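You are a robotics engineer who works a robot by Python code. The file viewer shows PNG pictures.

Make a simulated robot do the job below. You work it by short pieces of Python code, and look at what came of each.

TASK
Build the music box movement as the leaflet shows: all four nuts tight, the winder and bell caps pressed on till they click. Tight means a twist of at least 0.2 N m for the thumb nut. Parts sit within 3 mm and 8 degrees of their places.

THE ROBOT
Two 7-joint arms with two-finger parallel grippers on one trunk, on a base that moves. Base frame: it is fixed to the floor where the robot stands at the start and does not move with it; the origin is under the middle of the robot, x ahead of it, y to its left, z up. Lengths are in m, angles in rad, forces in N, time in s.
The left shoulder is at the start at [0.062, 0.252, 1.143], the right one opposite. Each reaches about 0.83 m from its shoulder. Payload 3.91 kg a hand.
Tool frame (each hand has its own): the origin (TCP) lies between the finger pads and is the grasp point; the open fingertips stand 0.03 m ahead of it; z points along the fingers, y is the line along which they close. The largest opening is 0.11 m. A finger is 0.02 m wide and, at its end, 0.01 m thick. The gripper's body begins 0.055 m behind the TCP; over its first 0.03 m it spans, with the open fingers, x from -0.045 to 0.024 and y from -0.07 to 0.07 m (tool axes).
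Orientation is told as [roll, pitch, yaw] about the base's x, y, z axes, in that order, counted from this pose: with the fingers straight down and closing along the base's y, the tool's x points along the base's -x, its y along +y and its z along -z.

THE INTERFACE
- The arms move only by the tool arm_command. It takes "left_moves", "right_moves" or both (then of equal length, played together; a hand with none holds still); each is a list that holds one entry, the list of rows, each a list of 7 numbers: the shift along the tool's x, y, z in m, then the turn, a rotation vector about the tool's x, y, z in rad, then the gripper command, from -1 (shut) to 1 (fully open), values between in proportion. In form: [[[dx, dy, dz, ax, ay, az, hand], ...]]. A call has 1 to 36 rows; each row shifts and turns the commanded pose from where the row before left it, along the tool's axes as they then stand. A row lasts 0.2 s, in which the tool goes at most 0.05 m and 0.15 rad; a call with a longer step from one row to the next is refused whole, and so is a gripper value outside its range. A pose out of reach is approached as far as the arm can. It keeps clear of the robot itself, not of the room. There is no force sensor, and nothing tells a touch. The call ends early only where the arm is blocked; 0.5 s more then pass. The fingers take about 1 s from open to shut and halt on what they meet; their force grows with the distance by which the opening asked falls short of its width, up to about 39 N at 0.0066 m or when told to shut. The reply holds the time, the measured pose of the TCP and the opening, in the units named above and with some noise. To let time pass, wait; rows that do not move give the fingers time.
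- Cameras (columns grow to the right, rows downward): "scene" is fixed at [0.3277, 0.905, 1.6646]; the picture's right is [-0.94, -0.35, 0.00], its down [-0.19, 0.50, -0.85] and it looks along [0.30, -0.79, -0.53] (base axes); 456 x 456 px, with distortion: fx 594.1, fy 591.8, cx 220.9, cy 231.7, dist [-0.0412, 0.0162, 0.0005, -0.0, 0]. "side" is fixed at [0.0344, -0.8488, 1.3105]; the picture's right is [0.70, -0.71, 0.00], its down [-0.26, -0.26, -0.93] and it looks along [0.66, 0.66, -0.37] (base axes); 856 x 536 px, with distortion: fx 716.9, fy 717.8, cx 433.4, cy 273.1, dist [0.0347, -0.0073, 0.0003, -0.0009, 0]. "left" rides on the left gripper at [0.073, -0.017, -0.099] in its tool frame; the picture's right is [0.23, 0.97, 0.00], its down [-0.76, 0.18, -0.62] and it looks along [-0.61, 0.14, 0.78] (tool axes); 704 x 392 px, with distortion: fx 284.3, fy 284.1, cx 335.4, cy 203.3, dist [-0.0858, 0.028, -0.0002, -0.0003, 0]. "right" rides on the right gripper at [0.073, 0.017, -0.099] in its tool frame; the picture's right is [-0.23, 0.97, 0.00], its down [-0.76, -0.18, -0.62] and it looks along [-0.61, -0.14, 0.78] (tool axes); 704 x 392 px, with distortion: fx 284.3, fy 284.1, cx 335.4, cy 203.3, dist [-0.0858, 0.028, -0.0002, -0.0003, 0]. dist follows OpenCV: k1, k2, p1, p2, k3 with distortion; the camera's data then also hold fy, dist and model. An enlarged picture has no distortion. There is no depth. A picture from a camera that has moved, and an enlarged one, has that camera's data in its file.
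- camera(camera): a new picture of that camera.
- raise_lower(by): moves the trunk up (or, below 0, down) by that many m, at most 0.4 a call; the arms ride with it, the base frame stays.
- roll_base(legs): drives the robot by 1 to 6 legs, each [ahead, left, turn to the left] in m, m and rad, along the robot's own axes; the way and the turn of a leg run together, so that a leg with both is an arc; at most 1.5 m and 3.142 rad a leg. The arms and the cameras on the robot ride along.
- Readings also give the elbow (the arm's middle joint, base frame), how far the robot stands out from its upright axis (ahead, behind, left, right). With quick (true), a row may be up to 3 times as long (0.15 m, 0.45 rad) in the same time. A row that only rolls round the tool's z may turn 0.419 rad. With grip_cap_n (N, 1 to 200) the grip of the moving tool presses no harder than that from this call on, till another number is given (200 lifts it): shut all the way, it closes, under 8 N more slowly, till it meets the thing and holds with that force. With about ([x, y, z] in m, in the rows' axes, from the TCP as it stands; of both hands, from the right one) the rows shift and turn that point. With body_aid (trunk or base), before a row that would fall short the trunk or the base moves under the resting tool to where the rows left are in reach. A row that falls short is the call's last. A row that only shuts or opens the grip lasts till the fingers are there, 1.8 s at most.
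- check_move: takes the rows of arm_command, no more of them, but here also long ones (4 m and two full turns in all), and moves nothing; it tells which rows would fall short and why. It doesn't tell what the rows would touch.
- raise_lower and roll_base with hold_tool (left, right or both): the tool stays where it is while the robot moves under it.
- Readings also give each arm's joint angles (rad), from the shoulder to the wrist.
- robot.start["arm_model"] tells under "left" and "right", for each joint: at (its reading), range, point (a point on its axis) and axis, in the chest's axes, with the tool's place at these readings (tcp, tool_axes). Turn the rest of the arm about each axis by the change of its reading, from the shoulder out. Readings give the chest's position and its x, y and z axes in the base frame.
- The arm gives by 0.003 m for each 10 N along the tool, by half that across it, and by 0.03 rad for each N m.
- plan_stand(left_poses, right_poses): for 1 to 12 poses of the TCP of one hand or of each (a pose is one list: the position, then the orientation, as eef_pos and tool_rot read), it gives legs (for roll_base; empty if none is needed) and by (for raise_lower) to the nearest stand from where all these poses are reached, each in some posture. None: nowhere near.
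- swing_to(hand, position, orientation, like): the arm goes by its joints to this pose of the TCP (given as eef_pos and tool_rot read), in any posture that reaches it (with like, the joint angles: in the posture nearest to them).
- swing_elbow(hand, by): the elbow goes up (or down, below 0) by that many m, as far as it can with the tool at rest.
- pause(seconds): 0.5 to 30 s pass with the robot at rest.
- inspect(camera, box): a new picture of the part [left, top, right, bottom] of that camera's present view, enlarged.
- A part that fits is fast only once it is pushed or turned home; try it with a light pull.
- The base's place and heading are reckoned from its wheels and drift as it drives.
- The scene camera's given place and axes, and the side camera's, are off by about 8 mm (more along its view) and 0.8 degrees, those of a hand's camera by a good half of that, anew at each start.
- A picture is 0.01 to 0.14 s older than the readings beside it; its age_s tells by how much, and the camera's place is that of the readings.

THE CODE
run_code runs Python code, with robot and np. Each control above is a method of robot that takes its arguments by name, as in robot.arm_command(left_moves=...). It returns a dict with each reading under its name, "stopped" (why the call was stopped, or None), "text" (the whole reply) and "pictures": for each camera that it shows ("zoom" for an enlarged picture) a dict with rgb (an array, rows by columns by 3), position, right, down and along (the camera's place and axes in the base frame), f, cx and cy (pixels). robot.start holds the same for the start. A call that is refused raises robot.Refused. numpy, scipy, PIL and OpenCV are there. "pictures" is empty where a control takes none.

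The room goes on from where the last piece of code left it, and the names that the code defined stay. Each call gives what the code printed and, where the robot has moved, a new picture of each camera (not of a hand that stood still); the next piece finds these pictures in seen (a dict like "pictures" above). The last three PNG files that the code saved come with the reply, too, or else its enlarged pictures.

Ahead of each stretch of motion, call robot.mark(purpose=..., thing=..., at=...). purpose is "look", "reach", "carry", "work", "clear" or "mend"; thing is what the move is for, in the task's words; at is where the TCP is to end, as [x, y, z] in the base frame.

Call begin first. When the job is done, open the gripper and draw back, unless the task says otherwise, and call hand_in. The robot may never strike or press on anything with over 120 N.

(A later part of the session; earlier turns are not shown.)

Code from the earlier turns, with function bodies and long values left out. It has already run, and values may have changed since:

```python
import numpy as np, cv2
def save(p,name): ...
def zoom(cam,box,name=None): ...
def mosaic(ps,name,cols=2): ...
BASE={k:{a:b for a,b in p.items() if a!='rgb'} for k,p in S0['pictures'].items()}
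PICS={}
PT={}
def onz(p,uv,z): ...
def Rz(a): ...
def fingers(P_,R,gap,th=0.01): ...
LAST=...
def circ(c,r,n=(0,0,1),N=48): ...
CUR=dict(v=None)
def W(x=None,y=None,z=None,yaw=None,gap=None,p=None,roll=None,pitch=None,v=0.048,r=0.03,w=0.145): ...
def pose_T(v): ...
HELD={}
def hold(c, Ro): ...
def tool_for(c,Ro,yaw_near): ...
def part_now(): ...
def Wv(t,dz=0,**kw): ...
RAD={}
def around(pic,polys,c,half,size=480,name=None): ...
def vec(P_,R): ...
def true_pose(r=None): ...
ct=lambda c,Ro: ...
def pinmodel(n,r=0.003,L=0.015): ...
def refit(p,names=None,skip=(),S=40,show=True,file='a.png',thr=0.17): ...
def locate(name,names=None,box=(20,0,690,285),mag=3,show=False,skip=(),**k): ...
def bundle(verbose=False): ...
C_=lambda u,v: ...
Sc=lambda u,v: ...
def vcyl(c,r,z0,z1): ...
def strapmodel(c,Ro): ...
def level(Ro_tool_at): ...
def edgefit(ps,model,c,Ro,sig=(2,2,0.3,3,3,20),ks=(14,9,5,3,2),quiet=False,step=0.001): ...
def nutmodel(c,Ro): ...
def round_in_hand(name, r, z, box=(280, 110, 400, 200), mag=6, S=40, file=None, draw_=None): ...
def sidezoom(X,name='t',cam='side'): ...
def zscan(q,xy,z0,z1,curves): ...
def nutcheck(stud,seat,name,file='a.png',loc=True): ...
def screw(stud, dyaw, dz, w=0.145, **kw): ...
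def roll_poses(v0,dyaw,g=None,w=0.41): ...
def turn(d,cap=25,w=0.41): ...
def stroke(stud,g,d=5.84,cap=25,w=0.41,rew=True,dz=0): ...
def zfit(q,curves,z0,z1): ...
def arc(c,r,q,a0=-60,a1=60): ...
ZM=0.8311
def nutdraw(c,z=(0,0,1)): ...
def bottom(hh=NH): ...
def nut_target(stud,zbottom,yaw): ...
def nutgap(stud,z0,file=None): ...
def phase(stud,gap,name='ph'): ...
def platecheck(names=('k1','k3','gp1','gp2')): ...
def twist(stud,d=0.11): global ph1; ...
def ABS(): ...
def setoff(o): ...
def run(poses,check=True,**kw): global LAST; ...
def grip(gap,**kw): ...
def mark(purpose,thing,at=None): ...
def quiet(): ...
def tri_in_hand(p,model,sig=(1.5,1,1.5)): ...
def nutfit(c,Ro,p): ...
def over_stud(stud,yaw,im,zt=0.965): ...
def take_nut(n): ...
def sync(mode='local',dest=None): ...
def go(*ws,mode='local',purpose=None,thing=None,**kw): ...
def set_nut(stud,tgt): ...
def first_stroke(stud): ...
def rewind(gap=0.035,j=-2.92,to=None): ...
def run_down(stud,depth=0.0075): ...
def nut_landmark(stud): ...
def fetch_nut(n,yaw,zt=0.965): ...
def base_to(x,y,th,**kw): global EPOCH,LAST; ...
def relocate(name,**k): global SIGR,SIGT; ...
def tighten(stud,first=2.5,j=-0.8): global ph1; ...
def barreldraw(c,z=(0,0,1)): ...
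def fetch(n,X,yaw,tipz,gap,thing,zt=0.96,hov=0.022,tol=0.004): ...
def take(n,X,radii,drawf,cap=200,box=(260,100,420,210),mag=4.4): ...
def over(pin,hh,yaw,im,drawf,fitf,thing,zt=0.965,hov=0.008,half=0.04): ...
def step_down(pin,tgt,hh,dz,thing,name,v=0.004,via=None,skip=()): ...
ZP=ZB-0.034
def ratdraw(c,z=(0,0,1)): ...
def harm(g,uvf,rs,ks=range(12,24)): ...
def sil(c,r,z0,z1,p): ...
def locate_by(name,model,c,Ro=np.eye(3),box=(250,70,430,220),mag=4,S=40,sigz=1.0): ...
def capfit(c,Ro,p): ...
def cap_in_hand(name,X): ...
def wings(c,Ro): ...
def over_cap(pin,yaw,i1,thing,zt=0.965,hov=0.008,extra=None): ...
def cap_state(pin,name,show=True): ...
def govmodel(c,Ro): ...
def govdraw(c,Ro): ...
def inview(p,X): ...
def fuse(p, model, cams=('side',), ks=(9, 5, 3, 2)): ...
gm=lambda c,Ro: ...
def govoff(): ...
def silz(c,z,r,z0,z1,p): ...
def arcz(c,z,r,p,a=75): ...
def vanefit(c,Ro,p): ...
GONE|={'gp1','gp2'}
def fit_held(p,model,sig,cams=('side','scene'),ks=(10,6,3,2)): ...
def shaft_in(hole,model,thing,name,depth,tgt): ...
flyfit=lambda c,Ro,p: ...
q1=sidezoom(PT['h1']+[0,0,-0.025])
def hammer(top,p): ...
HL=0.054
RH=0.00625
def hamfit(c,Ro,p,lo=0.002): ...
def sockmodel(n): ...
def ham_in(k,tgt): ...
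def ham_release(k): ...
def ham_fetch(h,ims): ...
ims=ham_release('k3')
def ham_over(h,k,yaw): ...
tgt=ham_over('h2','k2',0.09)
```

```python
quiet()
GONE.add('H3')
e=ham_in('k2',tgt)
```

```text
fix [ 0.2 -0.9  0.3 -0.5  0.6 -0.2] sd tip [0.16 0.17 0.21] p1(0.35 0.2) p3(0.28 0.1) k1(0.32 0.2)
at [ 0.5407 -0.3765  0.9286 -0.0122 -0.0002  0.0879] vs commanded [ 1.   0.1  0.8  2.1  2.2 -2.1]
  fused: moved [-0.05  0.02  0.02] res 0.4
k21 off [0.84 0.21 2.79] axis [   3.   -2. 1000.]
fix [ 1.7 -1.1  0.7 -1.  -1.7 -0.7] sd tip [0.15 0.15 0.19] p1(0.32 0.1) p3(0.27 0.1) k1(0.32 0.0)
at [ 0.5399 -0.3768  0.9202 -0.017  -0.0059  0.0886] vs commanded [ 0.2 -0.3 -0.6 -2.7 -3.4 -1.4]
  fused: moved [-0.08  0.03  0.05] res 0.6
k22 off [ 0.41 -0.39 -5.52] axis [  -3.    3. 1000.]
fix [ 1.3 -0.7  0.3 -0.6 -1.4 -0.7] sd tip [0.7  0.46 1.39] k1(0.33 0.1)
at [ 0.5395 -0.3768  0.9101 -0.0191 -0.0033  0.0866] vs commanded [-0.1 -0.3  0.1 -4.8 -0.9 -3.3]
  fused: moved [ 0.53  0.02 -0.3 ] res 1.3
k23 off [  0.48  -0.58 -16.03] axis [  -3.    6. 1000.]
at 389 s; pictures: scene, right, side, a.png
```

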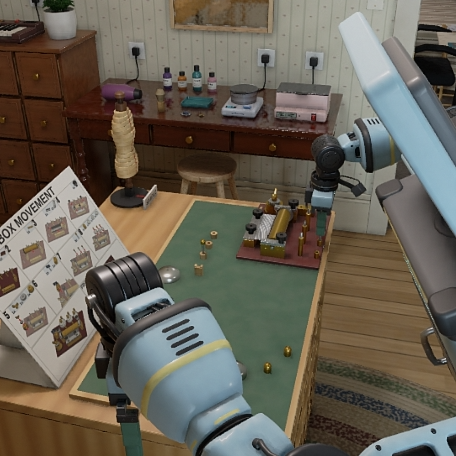

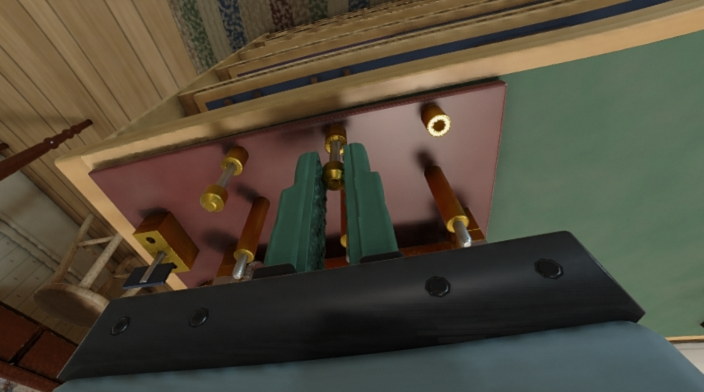

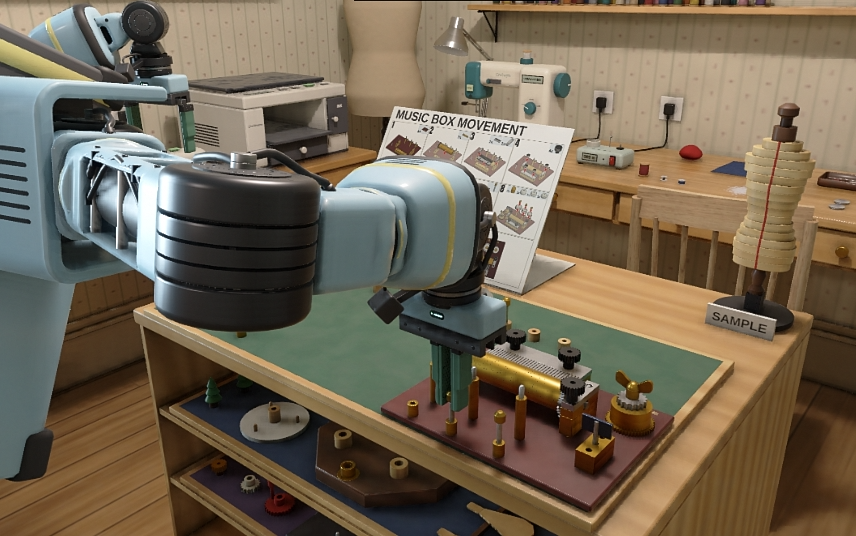

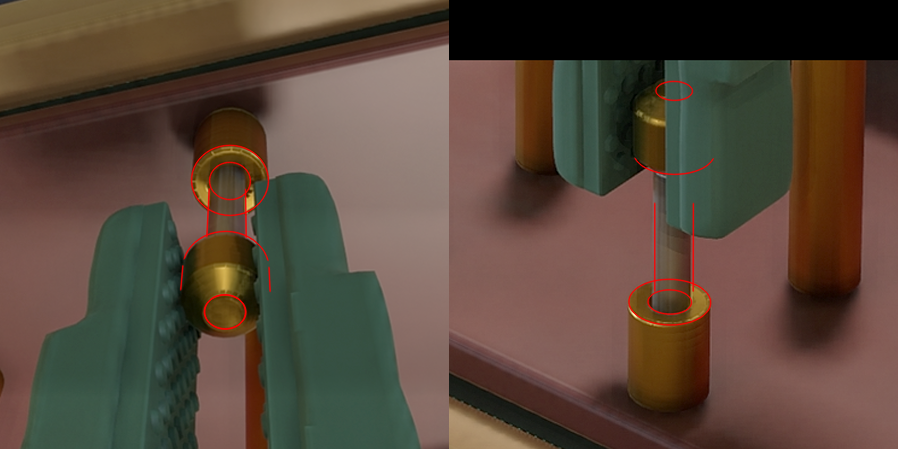

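```python
quiet()
ims=ham_release('k2'); GONE.add('H2')
# empty stands as landmarks
for n,h in (('st3','h3'),('st2','h2')):
    PT[n]=np.r_[PT[h][:2],ZM+0.014]; RAD[n]=[3.5]
pp=PICS['h2c']; 
c,_=edgefit([pp,sidezoom(PT['st3']),sidezoom(PT['st3'],cam='scene')],lambda c,Ro:[circ(c,0.0035)],PT['st3'],np.eye(3),sig=(1,1,1,.01,.01,.01),ks=(5,3,2),step=0.0005); PT['st3']=c
c,_=edgefit([sidezoom(PT['st2']),sidezoom(PT['st2'],cam='scene')],lambda c,Ro:[circ(c,0.0035)],np.r_[PT['st2'][:2],c[2]],np.eye(3),sig=(1,1,.1,.01,.01,.01),ks=(5,3,2),step=0.0005); PT['st2']=c
print(PT['st3'],PT['st2'])
ham_fetch('h1',ims)
```

```text
gap 0.0243
fix [ 1.2 -0.8  0.3 -0.7 -1.3 -0.7] sd tip [0.7  0.46 1.38] k1(0.32 0.1)
at [ 0.5394 -0.3771  0.9099 -0.0188 -0.0031  0.0868] vs commanded [-0.2 -0.6 -0.1 -4.5 -0.6 -3.2]
edgefit d [-0.   -0.23  0.41 10.14 -4.15  0.  ] n 250 med 0.5
top [ 0.5398 -0.3776  0.8964] vs ZP+HL 0.25
edgefit d [ 0.6  -0.07 -0.1  -0.    0.   -0.  ] n 144 med 0.53
edgefit d [0.16 0.1  0.01 0.   0.   0.  ] n 96 med 0.24
[ 0.8153 -0.3397  0.845 ] [ 0.81   -0.2898  0.845 ]
fix [ 1.4  1.2  0.9 -0.2 -0.1 -0.9] sd tip [0.15 0.13 0.22] bL(0.25 0.1) h1(0.17 0.4) st3(0.47 0.5) st2(0.37 1.0)
at [ 0.8068 -0.2398  0.9217 -0.0022  0.0027  0.0941] vs commanded [ 1.4  0.2 -0.8 -2.2  2.7  4.1]
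fix [ 1.4 -0.   0.7 -0.2 -2.4  1.4] sd tip [0.16 0.23 0.22] bL(0.23 0.2) h1- st3(0.46 0.8) st2(0.37 0.9)
at [ 0.8046 -0.2404  0.8996 -0.0019 -0.0002  0.0882] vs commanded [-0.8 -0.4  1.1 -1.9 -0.2 -1.8]
at 393 s; pictures: scene, right, side, a.png
```

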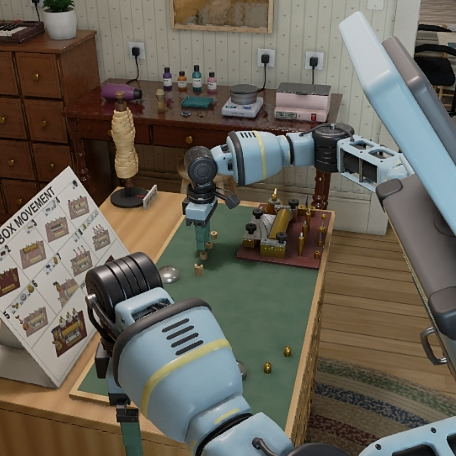

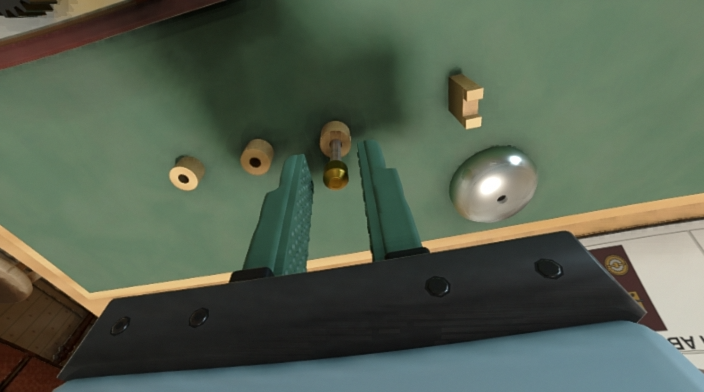

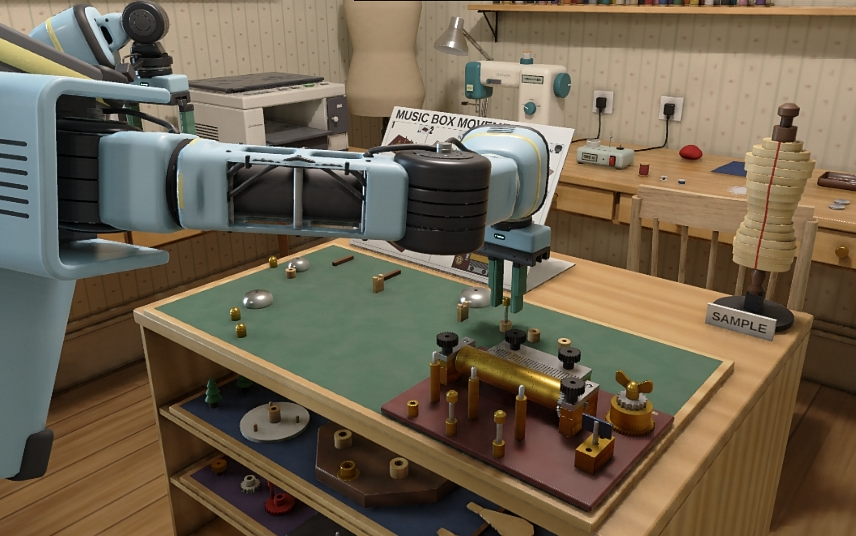

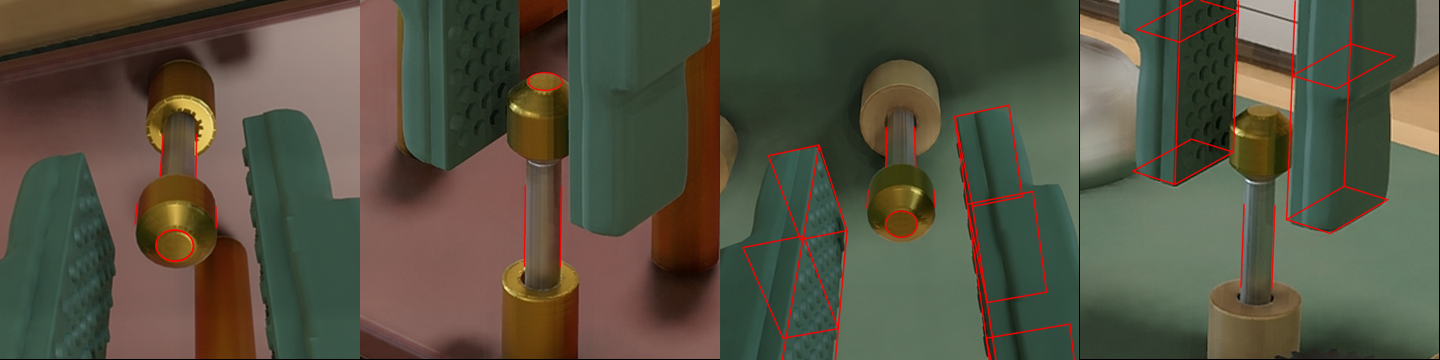

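```python
quiet()
def ham_over(h,k,yaw):
    grip(0.0,grip_cap_n=200); hold(PT[h]-[0,0,HL],Rz(true_pose()[5])); GONE.add(h); HELD['p'][1]=0; HELD['R']=np.diag([-1.,1,-1])
    z0=CUR['v'][2]
    tgt=tool_for(PT[k],Rz(yaw),yaw)
    go(W(z=z0+0.02,v=0.015,r=0.001),W(z=0.997,r=0.03),Wv(tgt,0.997-tgt[2],r=0.015),Wv(tgt,0.008,v=0.025),mode='mean',purpose='carry',thing='hammer')
    p=locate(k+'a',skip=(k,)); Q=fit_held(p,hamfit,(1.5,1.5,0.5,25,25,.01)); c,Ro=part_now(); print('off',((c-PT[k])*1000).round(2))
    mosaic([around(q,hamfit(c,Ro,q)+sockmodel(k),c+[0,0,0.02],0.04,480) for q in [p]+Q],'a.png',3)
    return tool_for(PT[k],Rz(yaw),yaw)
GONE-= {'H2','H3'}
tgt=ham_over('h1','k1',0.09); print(tgt,HELD)
```

```text
gap 0.0113
held at [-0.8  0.4 68.5]
fix [ 0.5 -1.2 -0.3  3.9 -3.9  3.1] sd tip [0.42 0.27 0.59] p2(0.33 0.7) p3(0.23 1.1) H3(0.19 1.3) H2(0.18 1.1)
at [ 0.5343 -0.3198  0.9331  0.0011 -0.0024  0.098 ] vs commanded [ 0.  -0.6 -1.3  1.1 -2.4  8. ]
edgefit d [ 0.49  0.35  0.14 12.93  4.63  0.  ] n 263 med 0.34
in hand [-1.37  0.3  68.37] axis [   2.  -14. 1000.]
off [ 0.65 -0.2   6.8 ]
[ 0.5335 -0.3186  0.9263 -0.0133 -0.0033  0.0901] {'p': array([-0.0014,  0.0003,  0.0684]), 'R': array([[-1.    , -0.0001, -0.0033],
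       [-0.    ,  0.9999, -0.0133],
       [ 0.0033, -0.0133, -0.9999]])}
at 396 s; pictures: scene, right, side, a.png
```

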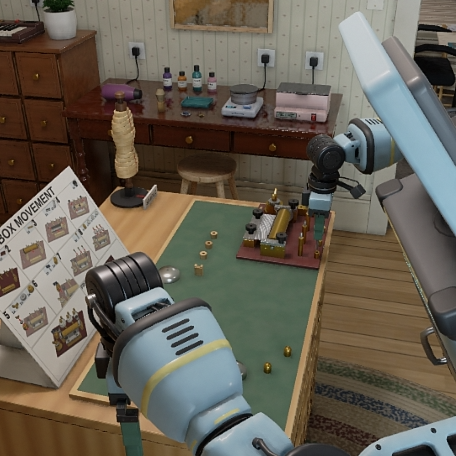

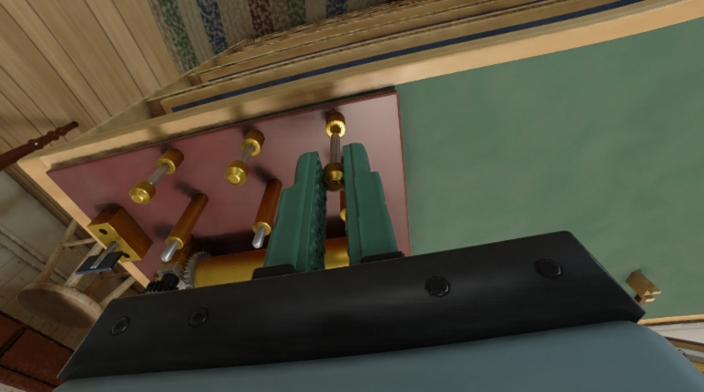

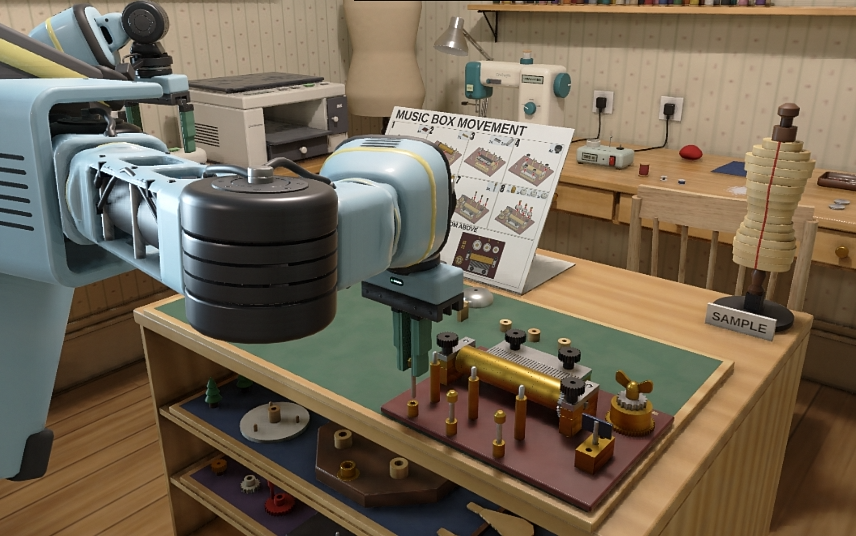

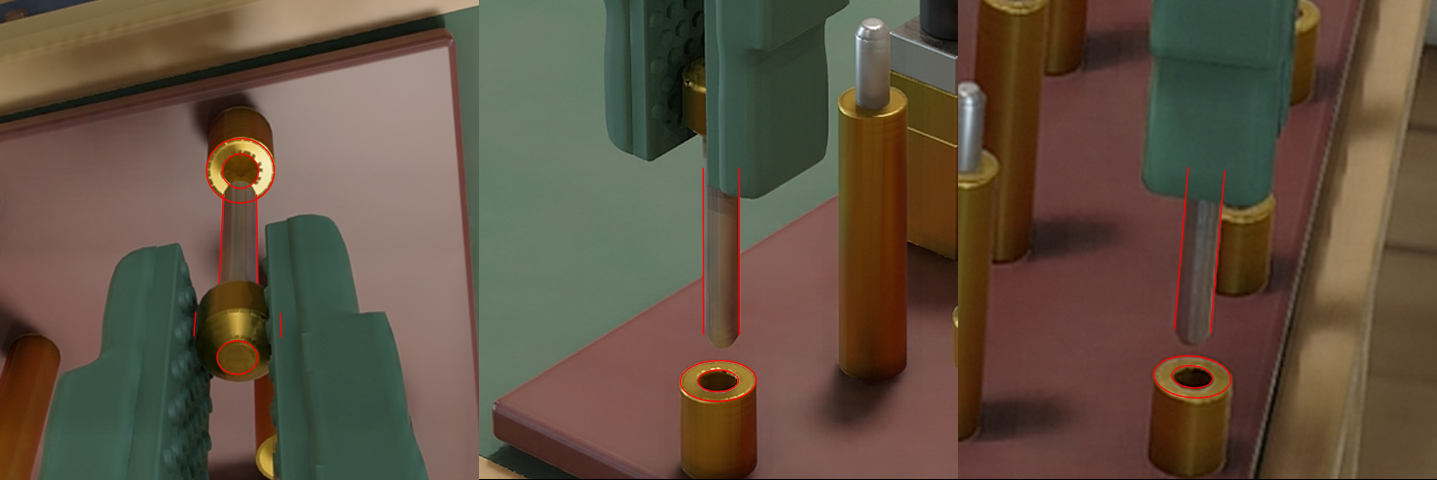

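```python
quiet()
e=ham_in('k1',tgt)
```

```text
fix [ 0.3 -0.9  0.6  4.6 -2.5  4.8] sd tip [0.44 0.29 0.65] p2(0.31 1.6) p3(0.22 0.9) H3(0.20 0.8) H2(0.18 1.3)
at [ 0.5339 -0.3192  0.929  -0.0059 -0.0055  0.0911] vs commanded [ 0.4 -0.7  0.7  7.4 -2.1  1.1]
  fused: moved [-0.03  0.05  0.05] res 1.5
k11 off [ 0.43 -0.09  2.71] axis [  -1.   -7. 1000.]
fix [-0.3 -1.2  0.5  2.6 -3.9  3.3] sd tip [0.41 0.28 0.53] p2(0.29 0.6) p3(0.21 1.3) H3(0.21 1.3) H2(0.18 1.0)
at [ 0.5334 -0.3185  0.9216 -0.0147 -0.0095  0.09  ] vs commanded [-0.1  0.1  0.3 -1.4 -6.1 -0. ]
  fused: moved [ 0.39 -0.15 -0.23] res 1.3
k12 off [ 0.67 -0.09 -4.9 ] axis [  -7.    2. 1000.]
fix [ 0.4  1.  -0.9  1.6  0.2  0.9] sd tip [0.87 1.17 1.07] H3(0.23 0.1) H2-
at [ 0.5336 -0.3182  0.9101 -0.0141  0.0033  0.088 ] vs commanded [ 0.1  0.4 -0.5 -0.8  6.7 -2.1]
  fused: moved [ 0.28 -0.14 -0.05] res 0.1
k13 off [ -0.11   0.13 -16.32] axis [   6.    1. 1000.]
at 399 s; pictures: scene, right, side, a.png
```

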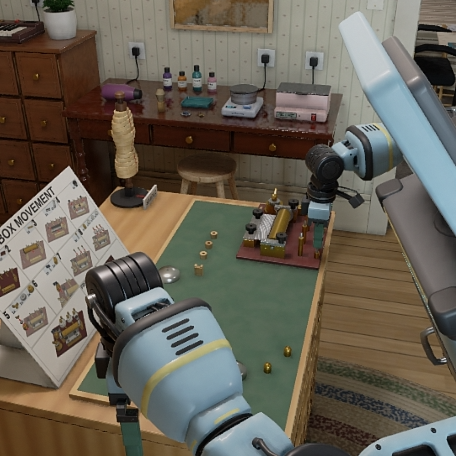

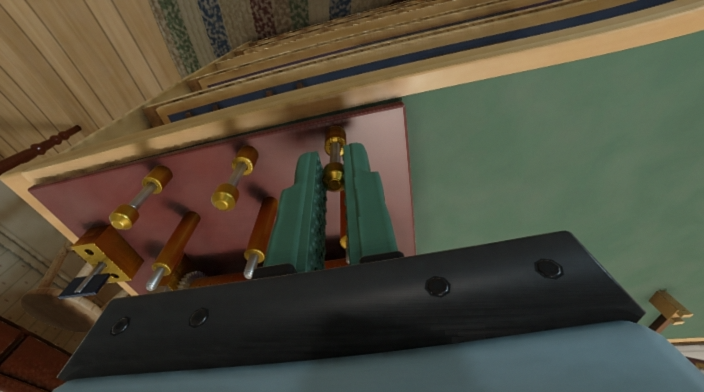

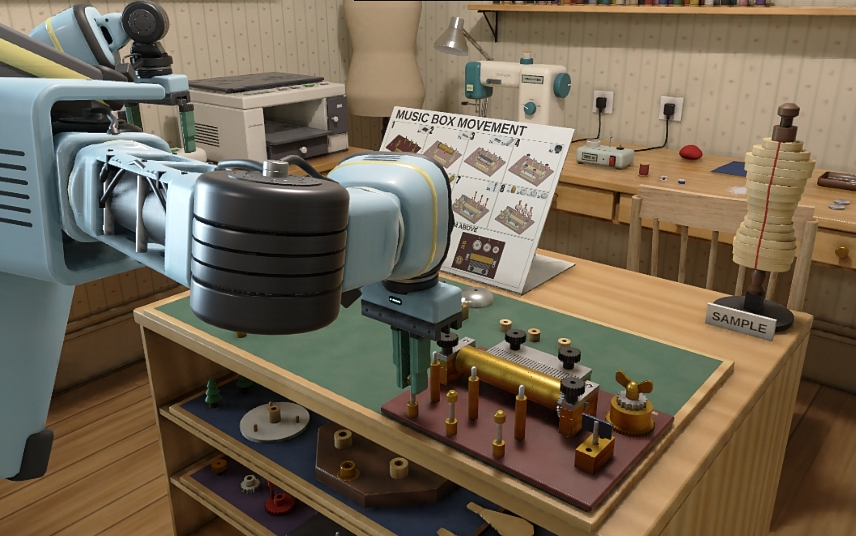

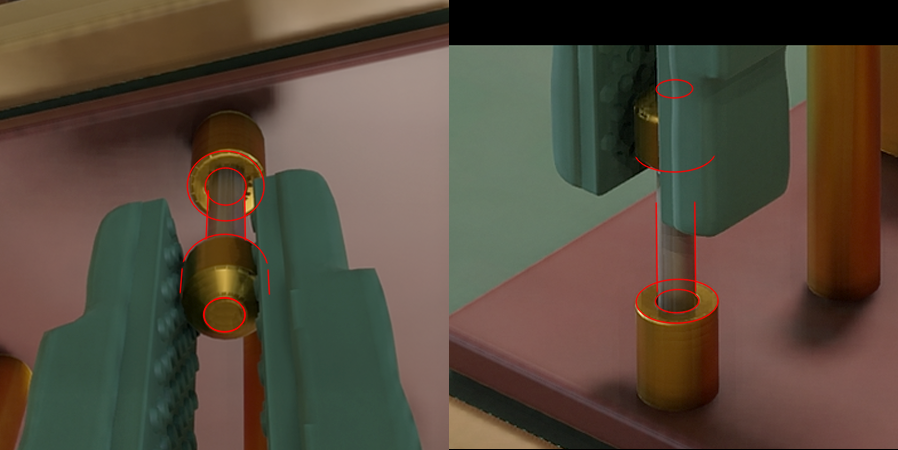

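```python
quiet()
ims=ham_release('k1')
L=zoom('side',[440,170,560,290]); 
ims2=[around(PICS['sd0'],[],PT[n]-[0,0,0.01],0.036,480) for n in ('bL','bM','bS')]+[around(sidezoom(PT['bL'],cam='scene'),[],PT['bL']-[0,0,0.01],0.036,480),around(PICS['h1b'],[],PT['bL']-[0,0,0.01],0.045,480),around(q1,[],PT['bL']-[0,0,0.01],0.036,480)]
mosaic(ims2,'a.png',3); save(L['rgb'],'b.png'); mosaic(ims,'c.png',2)
```

```text
gap 0.0242
fix [ 0.5  0.7 -0.4  0.9 -0.1  0.9] sd tip [0.84 1.1  1.  ] H3(0.23 0.0) H2-
at [ 0.5337 -0.3185  0.9093 -0.0154  0.0007  0.0889] vs commanded [ 0.2  0.1 -1.3 -2.1  4.1 -1.2]
edgefit d [ 0.07 -0.09  0.09  2.4  -7.8   0.  ] n 221 med 0.57
top [ 0.5348 -0.3193  0.896 ] vs ZP+HL -0.07
at 400 s; pictures: scene, right, side, a.png, b.png, c.png
```

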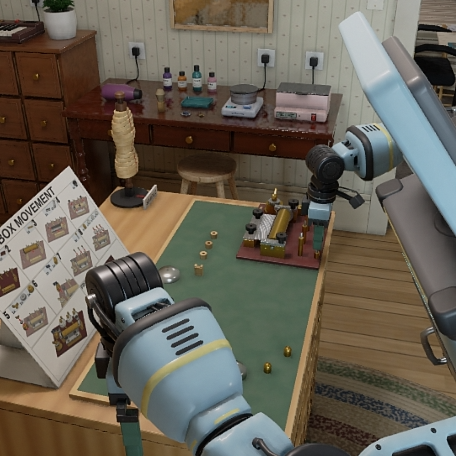

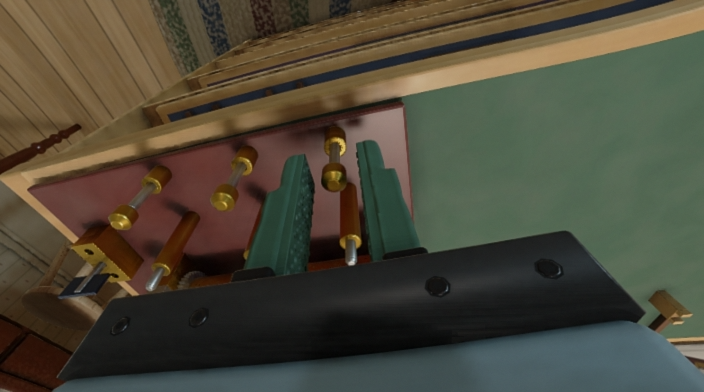

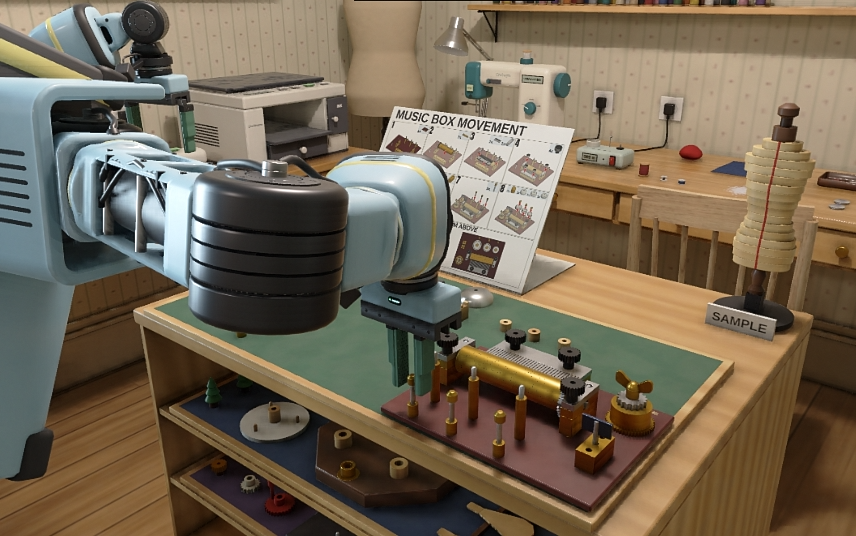

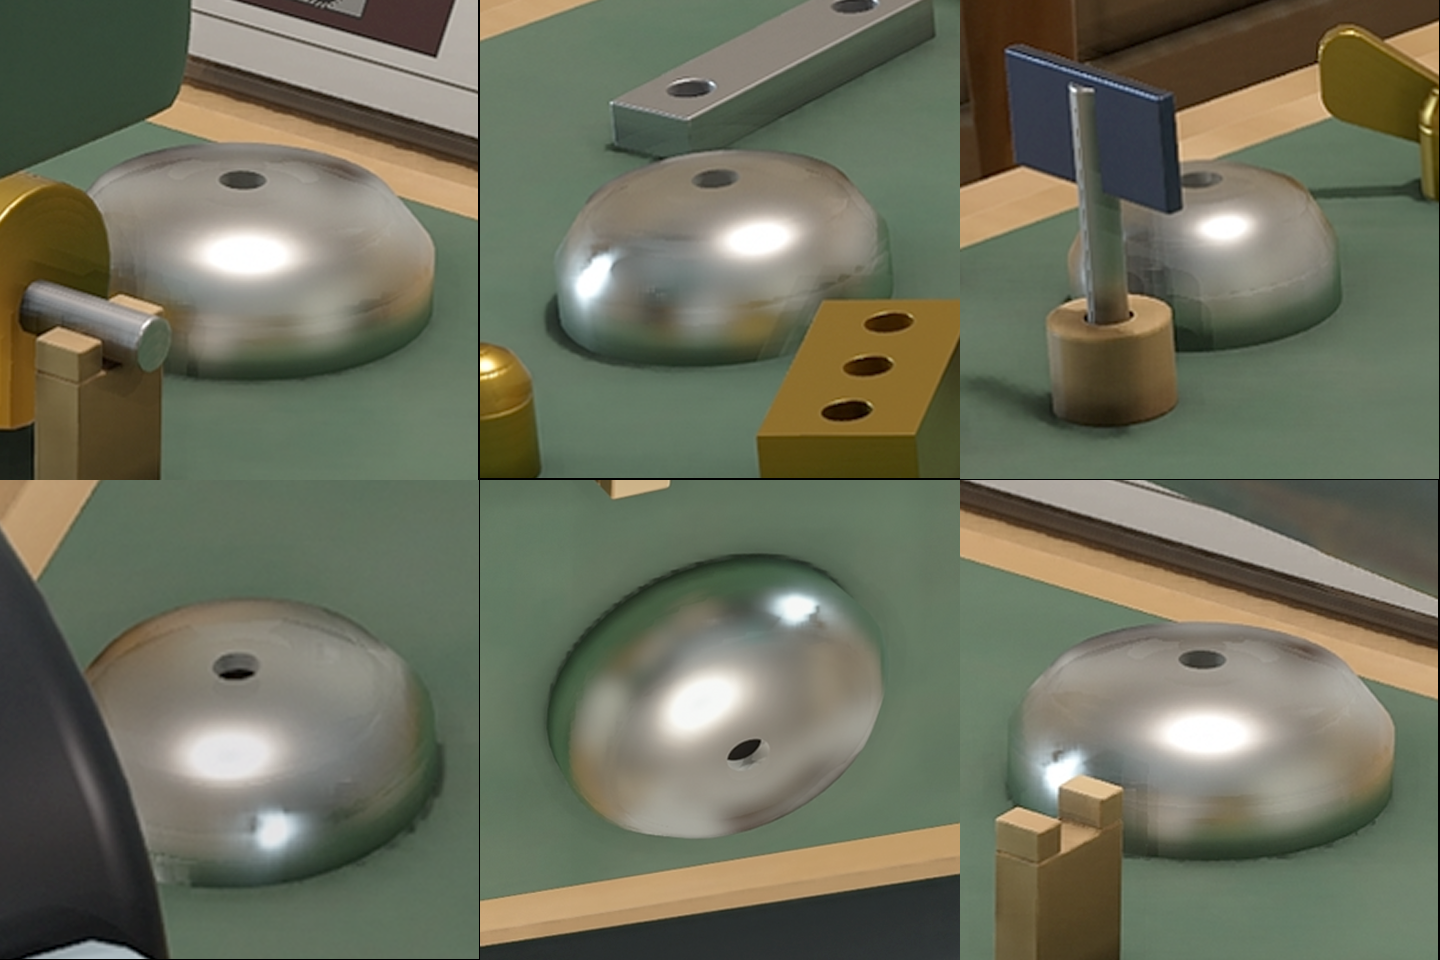

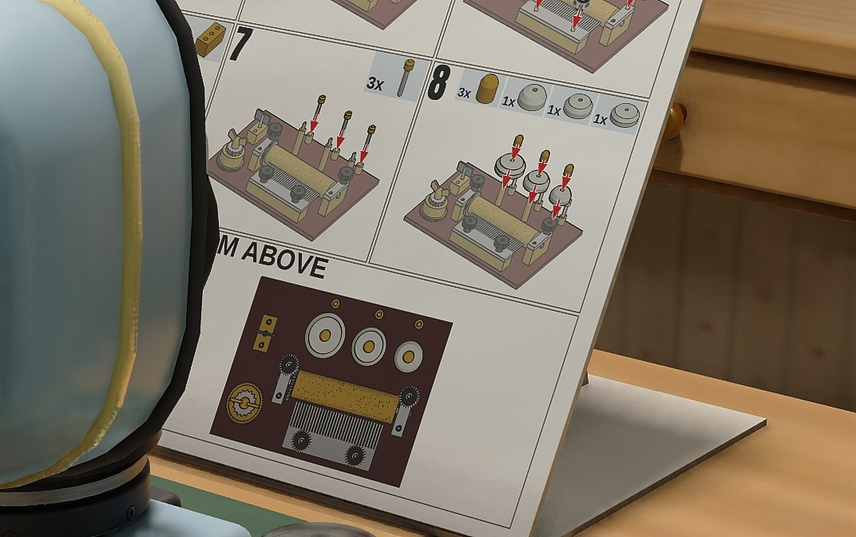

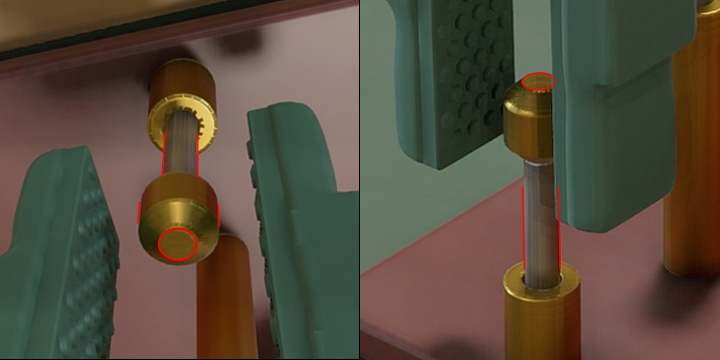

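```python
quiet()
RB={'bL':0.029,'bM':0.025,'bS':0.0205}; HB=0.020; HSK=0.008
def bellmodel(n):
    def m(c,Ro,p):   # c: centre of the hole's upper edge
        z=Ro[:,2]*np.sign(Ro[2,2]); b=c-z*HB
        return [circ(c,0.0034,z),arcz(b,z,RB[n],p,80)]+silz(b,z,RB[n],0.001,HSK-0.001,p)
    return m
ims=[]
for n,k in (('bL',sidezoom(PT['bL'])),('bL',sidezoom(PT['bL'],cam='scene')),('bL',PICS['h1b']),('bM',PICS['sd0']),('bS',PICS['sd0']),('bM',PICS['r2'])):
    ims.append(around(k,bellmodel(n)(PT[n],np.eye(3),k),PT[n]-[0,0,0.01],0.038,480))
mosaic(ims,'a.png',3)
b=dict(BASE['side'],cam='side'); print('leaflet corner',onz(b,(522,294),0.826), 'other', onz(dict(BASE['scene'],cam='scene'),(60,386),0.826))
```

```text
leaflet corner [ 0.9424 -0.1652  0.826 ] other [0.9054 0.2504 0.826 ]
at 400 s; pictures: a.png
```

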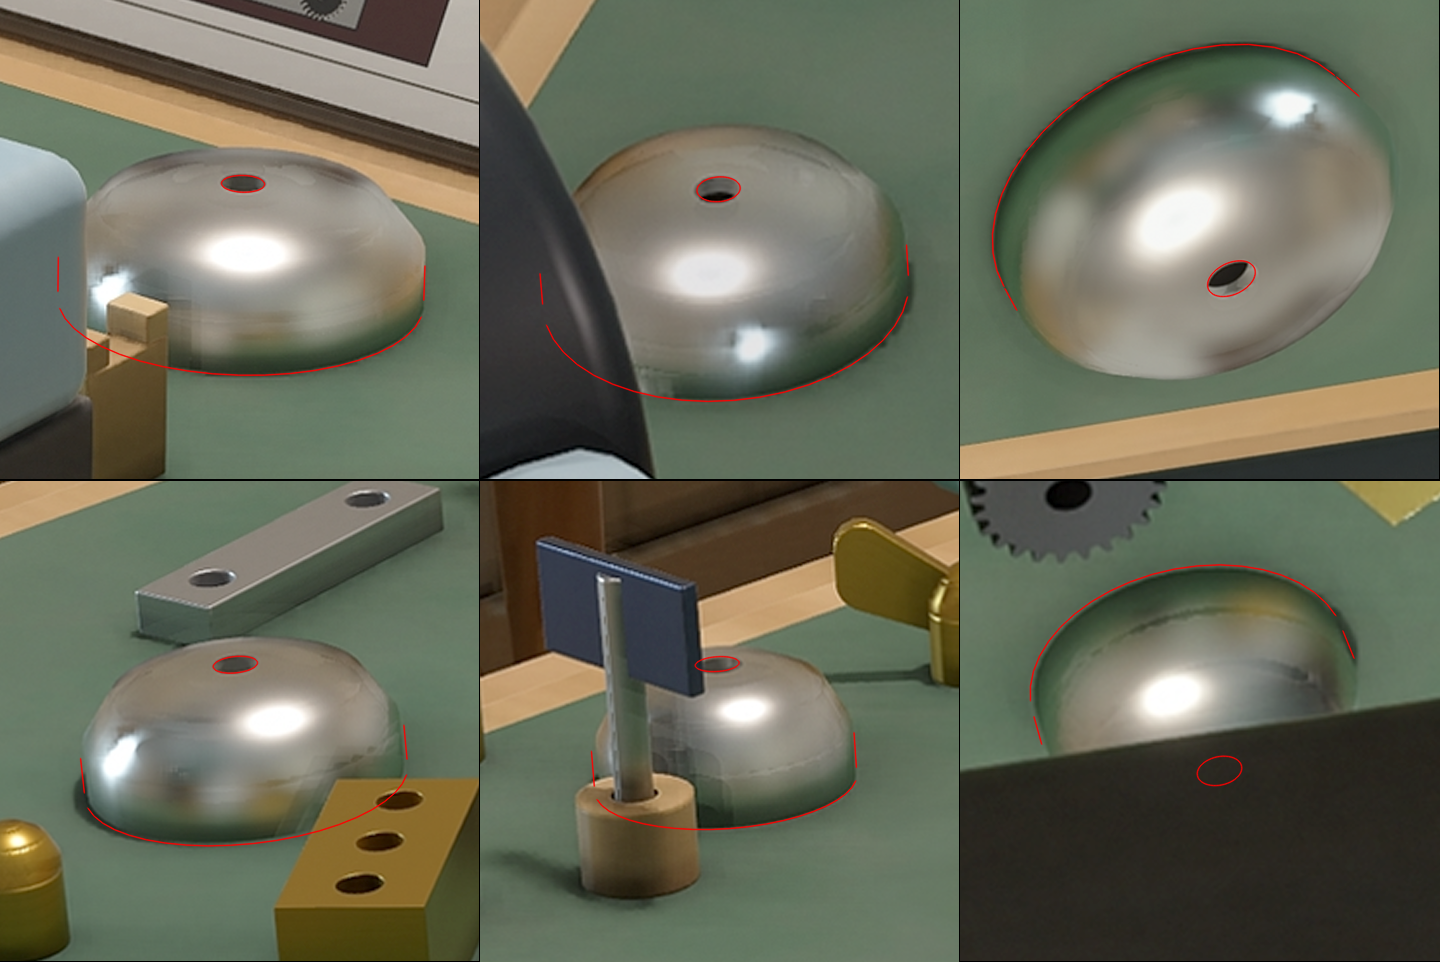

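```python
quiet()
RB.update(bM=0.025,bS=0.021)
for n in RB: RAD[n]=[3.35]
c0=np.r_[PT['h1'][:2],0.845]
c,_=edgefit([sidezoom(c0),sidezoom(c0,cam='scene')],lambda c,Ro:[circ(c,0.0035)],c0,np.eye(3),sig=(1,1,.1,.01,.01,.01),ks=(5,3,2),step=0.0005); PT['st1']=c; RAD['st1']=[3.5]
def bell_fetch(n,yaw,gap,zt=0.96,ims=[]):
    p=fetch(n,PT[n],yaw,ZM+0.0022,gap,{'bL':'large bell','bM':'middle bell','bS':'small bell'}[n],zt=zt,hov=0.022)
    P_,R=pose_T(true_pose()); Q=[sidezoom(PT[n]-[0,0,0.01]),sidezoom(PT[n]-[0,0,0.01],cam='scene')]
    mosaic(ims+[around(k,bellmodel(n)(PT[n],np.eye(3),k)+fingers(P_,R,gap),PT[n]-[0,0,0.005],0.055,480) for k in [p]+Q],'a.png',3)
bell_fetch('bL',0.09,0.072)
```

```text
edgefit d [-0.17  0.03  0.01  0.    0.    0.  ] n 96 med 0.23
fix [ 0.4  0.3 -1.1  2.1 -0.1 -0.1] sd tip [0.35 0.68 1.03] st2(0.30 0.2) st1(0.40 0.1)
at [ 0.8557 -0.1363  0.8844  0.0034 -0.0001  0.0937] vs commanded [ 0.6  0.1 -0.9  3.4 -0.1  3.7]
fix [ 1.6 -0.3  1.  -0.7 -1.3  0.7] sd tip [0.22 0.15 0.35] bL(0.27 0.0) st1(0.39 0.0)
at [ 0.8549 -0.1375  0.8636 -0.0011  0.0014  0.0853] vs commanded [-0.2 -1.2  0.3 -1.1  1.4 -4.7]
at 404 s; pictures: scene, right, side, a.png
```

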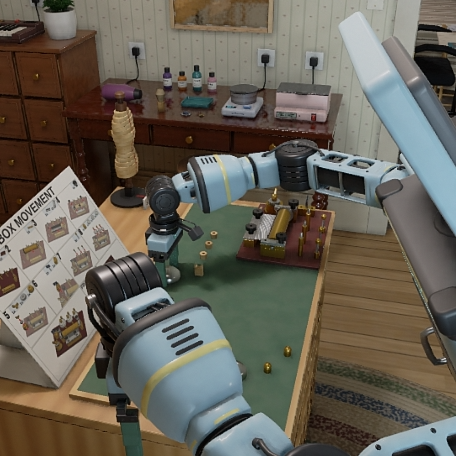

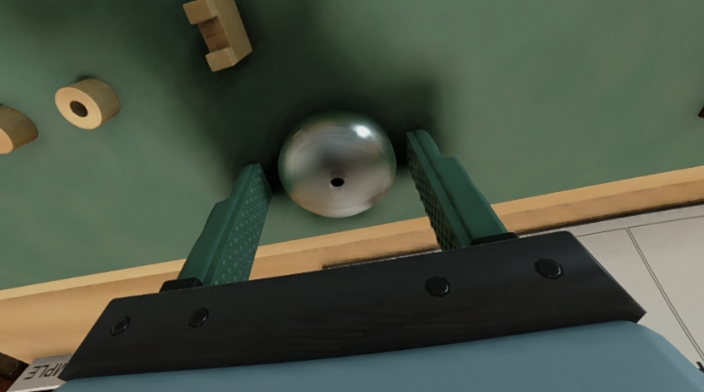

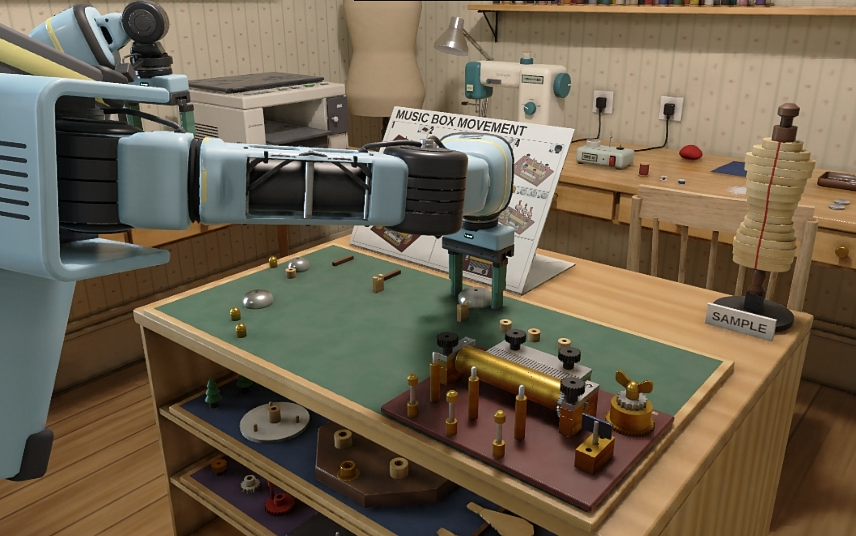

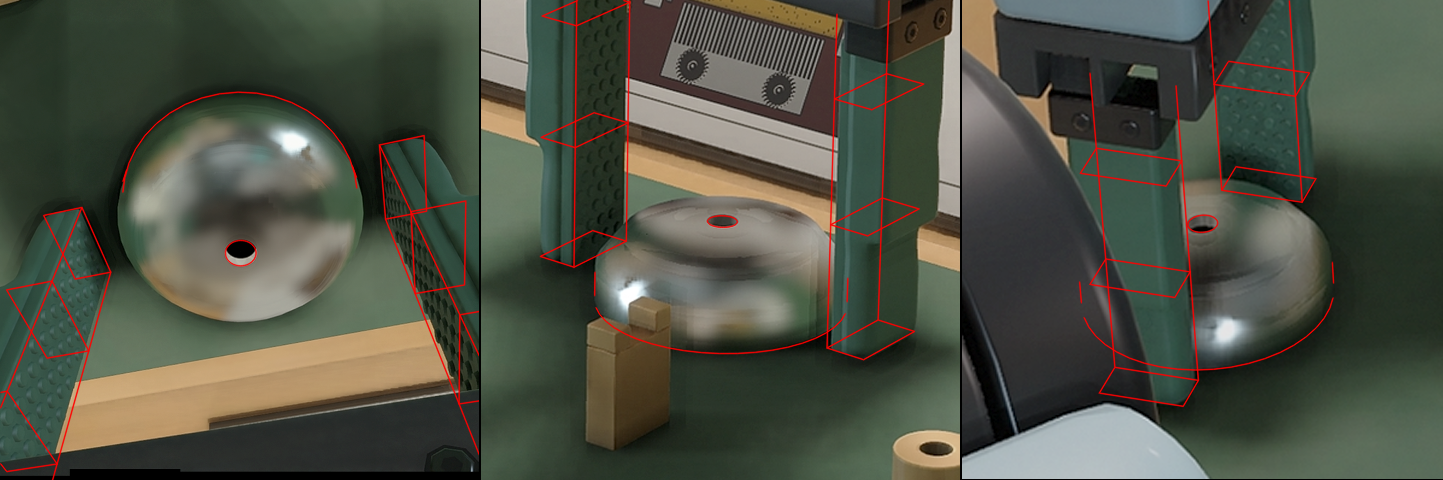

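```python
quiet()
BN={'bL':'large bell','bM':'middle bell','bS':'small bell'}
def bell_take(n):
    grip(0.0,grip_cap_n=25); hold(PT[n],Rz(true_pose()[5])); GONE.add(n); HELD['R']=np.diag([-1.,1,-1])
    assert abs(LAST['right_finger_gap']-2*RB[n])<0.004
    return round_in_hand('t',[3.35],HELD['p'][2],box=(260,100,420,220),mag=4.4,draw_=lambda c:[circ(c,0.00335),circ(c+[0,0,HB],RB[n])])
def bell_over(n,pin,yaw,im,zt=0.972):
    hh=0.003; T_=lambda: tool_for(PT[pin]+[0,0,hh],Rz(yaw),yaw); tgt=T_()
    go(W(z=zt,r=0.03),Wv(tgt,zt-tgt[2],r=0.015),Wv(tgt,0.008,v=0.025),mode='mean',purpose='carry',thing=BN[n])
    p=locate(pin+'a',skip=(pin,)); Q=fit_held(p,bellmodel(n),(1.5,1,1,20,20,.01),cams=('side','scene')); c,Ro=part_now()
    print('off',((bottom(hh)-PT[pin])*1000).round(2),'q',LAST['right_joint angles'])
    mosaic([im]+[around(k,bellmodel(n)(c,Ro,k)+pinmodel(pin),c-[0,0,0.012],0.045,400) for k in [p]+Q],'a.png',4); return T_()
im=bell_take('bL'); tgt=bell_over('bL','p3',0.09,im); print(tgt)
```

```text
gap 0.0584
held at [-0.3  1.2 12.5]
in hand [ 0.68  0.18 12.52] score 0.28
fix [ 1.1 -0.6  0.2 -1.4 -2.6 -1.4] sd tip [0.12 0.11 0.18] uL(0.37 0.7) uR(0.34 0.2) p1(0.23 0.2) p2(0.31 0.5) ntL(0.42 1.5) ntR(0.31 1.1) H3- H2(0.29 3.7) H1-
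at [ 0.5883 -0.4387  0.9319 -0.0011 -0.0002  0.0933] vs commanded [ 1.2 -0.5 -0.7 -1.1 -0.2  3.3]
edgefit d [ 1.44 -0.17  0.48 -0.31  0.12  0.  ] n 359 med 0.25
in hand [-0.75 -0.13 12.04] axis [  -0.    1. 1000.]
off [ 2.65 -0.73  7.83] q [1.988, 2.042, -1.618, 1.881, 1.562, -1.487, 0.094]
[ 0.5857 -0.438   0.9241  0.0003 -0.0001  0.09  ]
at 408 s; pictures: scene, right, side, a.png
```

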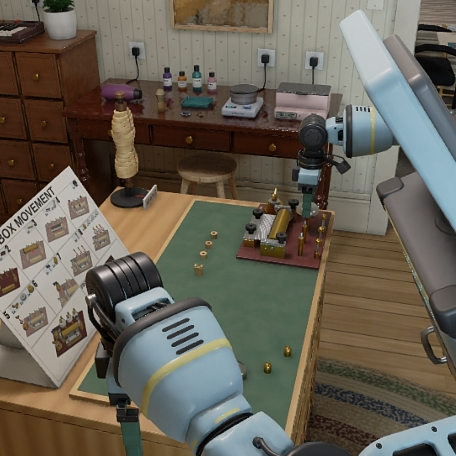

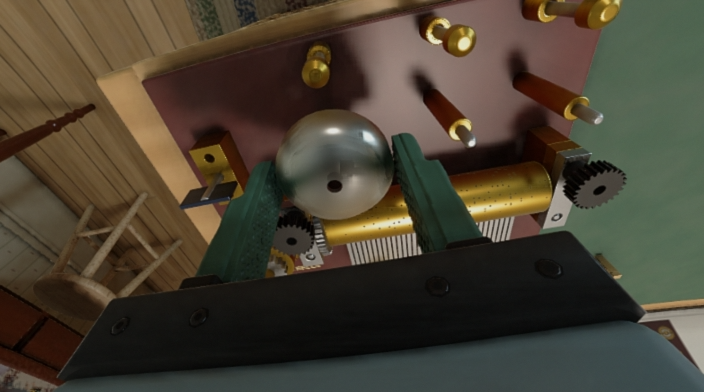

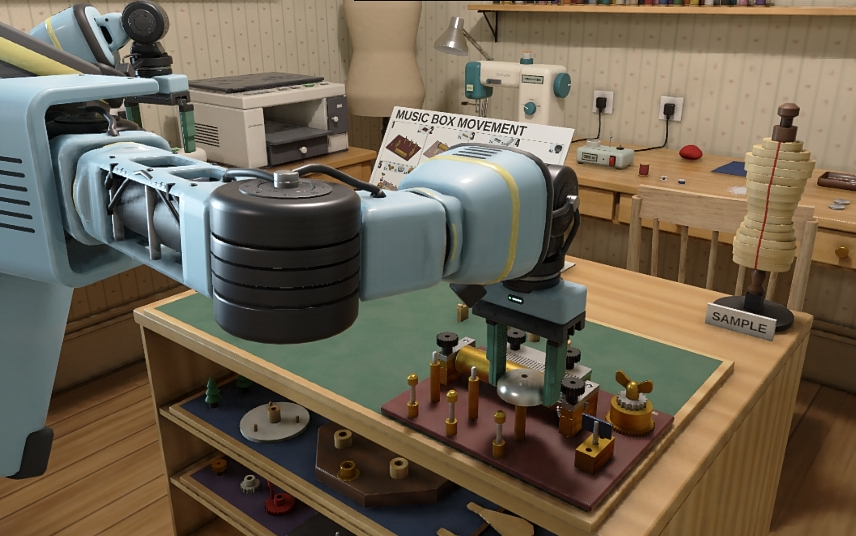

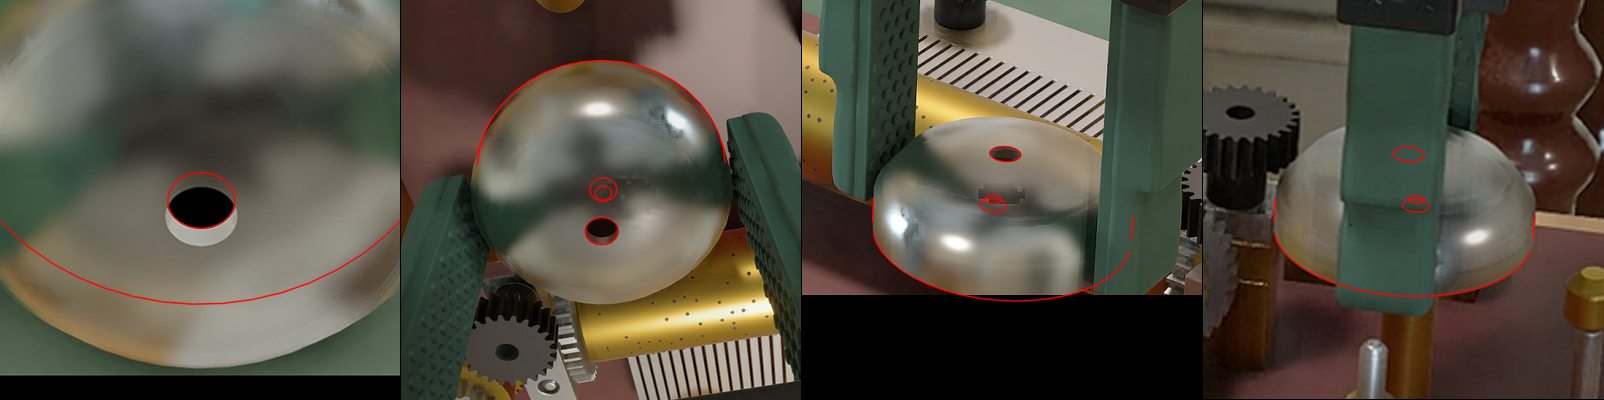

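```python
quiet()
GONE|={'H1','H2','H3'}
def bell_on(n,pin,tgt):
    hh=0.003; m=bellmodel(n)
    def st(nm):
        p=locate(nm,skip=(pin,)); e=bottom(hh)-PT[pin]; print(nm,'off',(e*1000).round(2)); return e,p
    go(Wv(tgt,0.002,v=0.006),purpose='carry',thing=BN[n]); e,p=st(pin+'1'); assert np.linalg.norm(e[:2])<0.002
    GONE.add(pin)
    go(Wv(tgt,0.0003,v=0.002,r=0.0005),Wv(tgt,-0.005,v=0.003),purpose='carry',thing=BN[n]); e,p=st(pin+'2'); c,Ro=part_now()
    mosaic([around(k,m(c,Ro,k)+pinmodel(pin),c-[0,0,0.006],0.036,480) for k in [p,sidezoom(c-[0,0,.005]),sidezoom(c,cam='scene')]],'a.png',3); return e
e=bell_on('bL','p3',tgt)
```

```text
fix [ 1.6  0.2 -1.1 -1.2 -0.9 -2.4] sd tip [0.16 0.13 0.2 ] p1(0.23 0.6) p2(0.34 0.5) ntL(0.42 0.9) ntR(0.32 0.6)
at [ 0.5863 -0.437   0.9261 -0.002  -0.0031  0.0922] vs commanded [ 0.6  1.   0.  -2.3 -3.   2.2]
p31 off [0.66 0.99 2.03]
fix [ 1.2  1.  -0.5 -0.7 -0.6 -0.2] sd tip [0.17 0.13 0.19] p1(0.22 0.8) p2(0.34 0.4) ntL(0.43 1.1) ntR(0.32 0.7)
at [ 0.5852 -0.4384  0.9186 -0.0009 -0.0023  0.0844] vs commanded [-0.5 -0.3 -0.5 -1.2 -2.1 -5.6]
p32 off [-0.5  -0.36 -5.51]
at 410 s; pictures: scene, right, side, a.png
```

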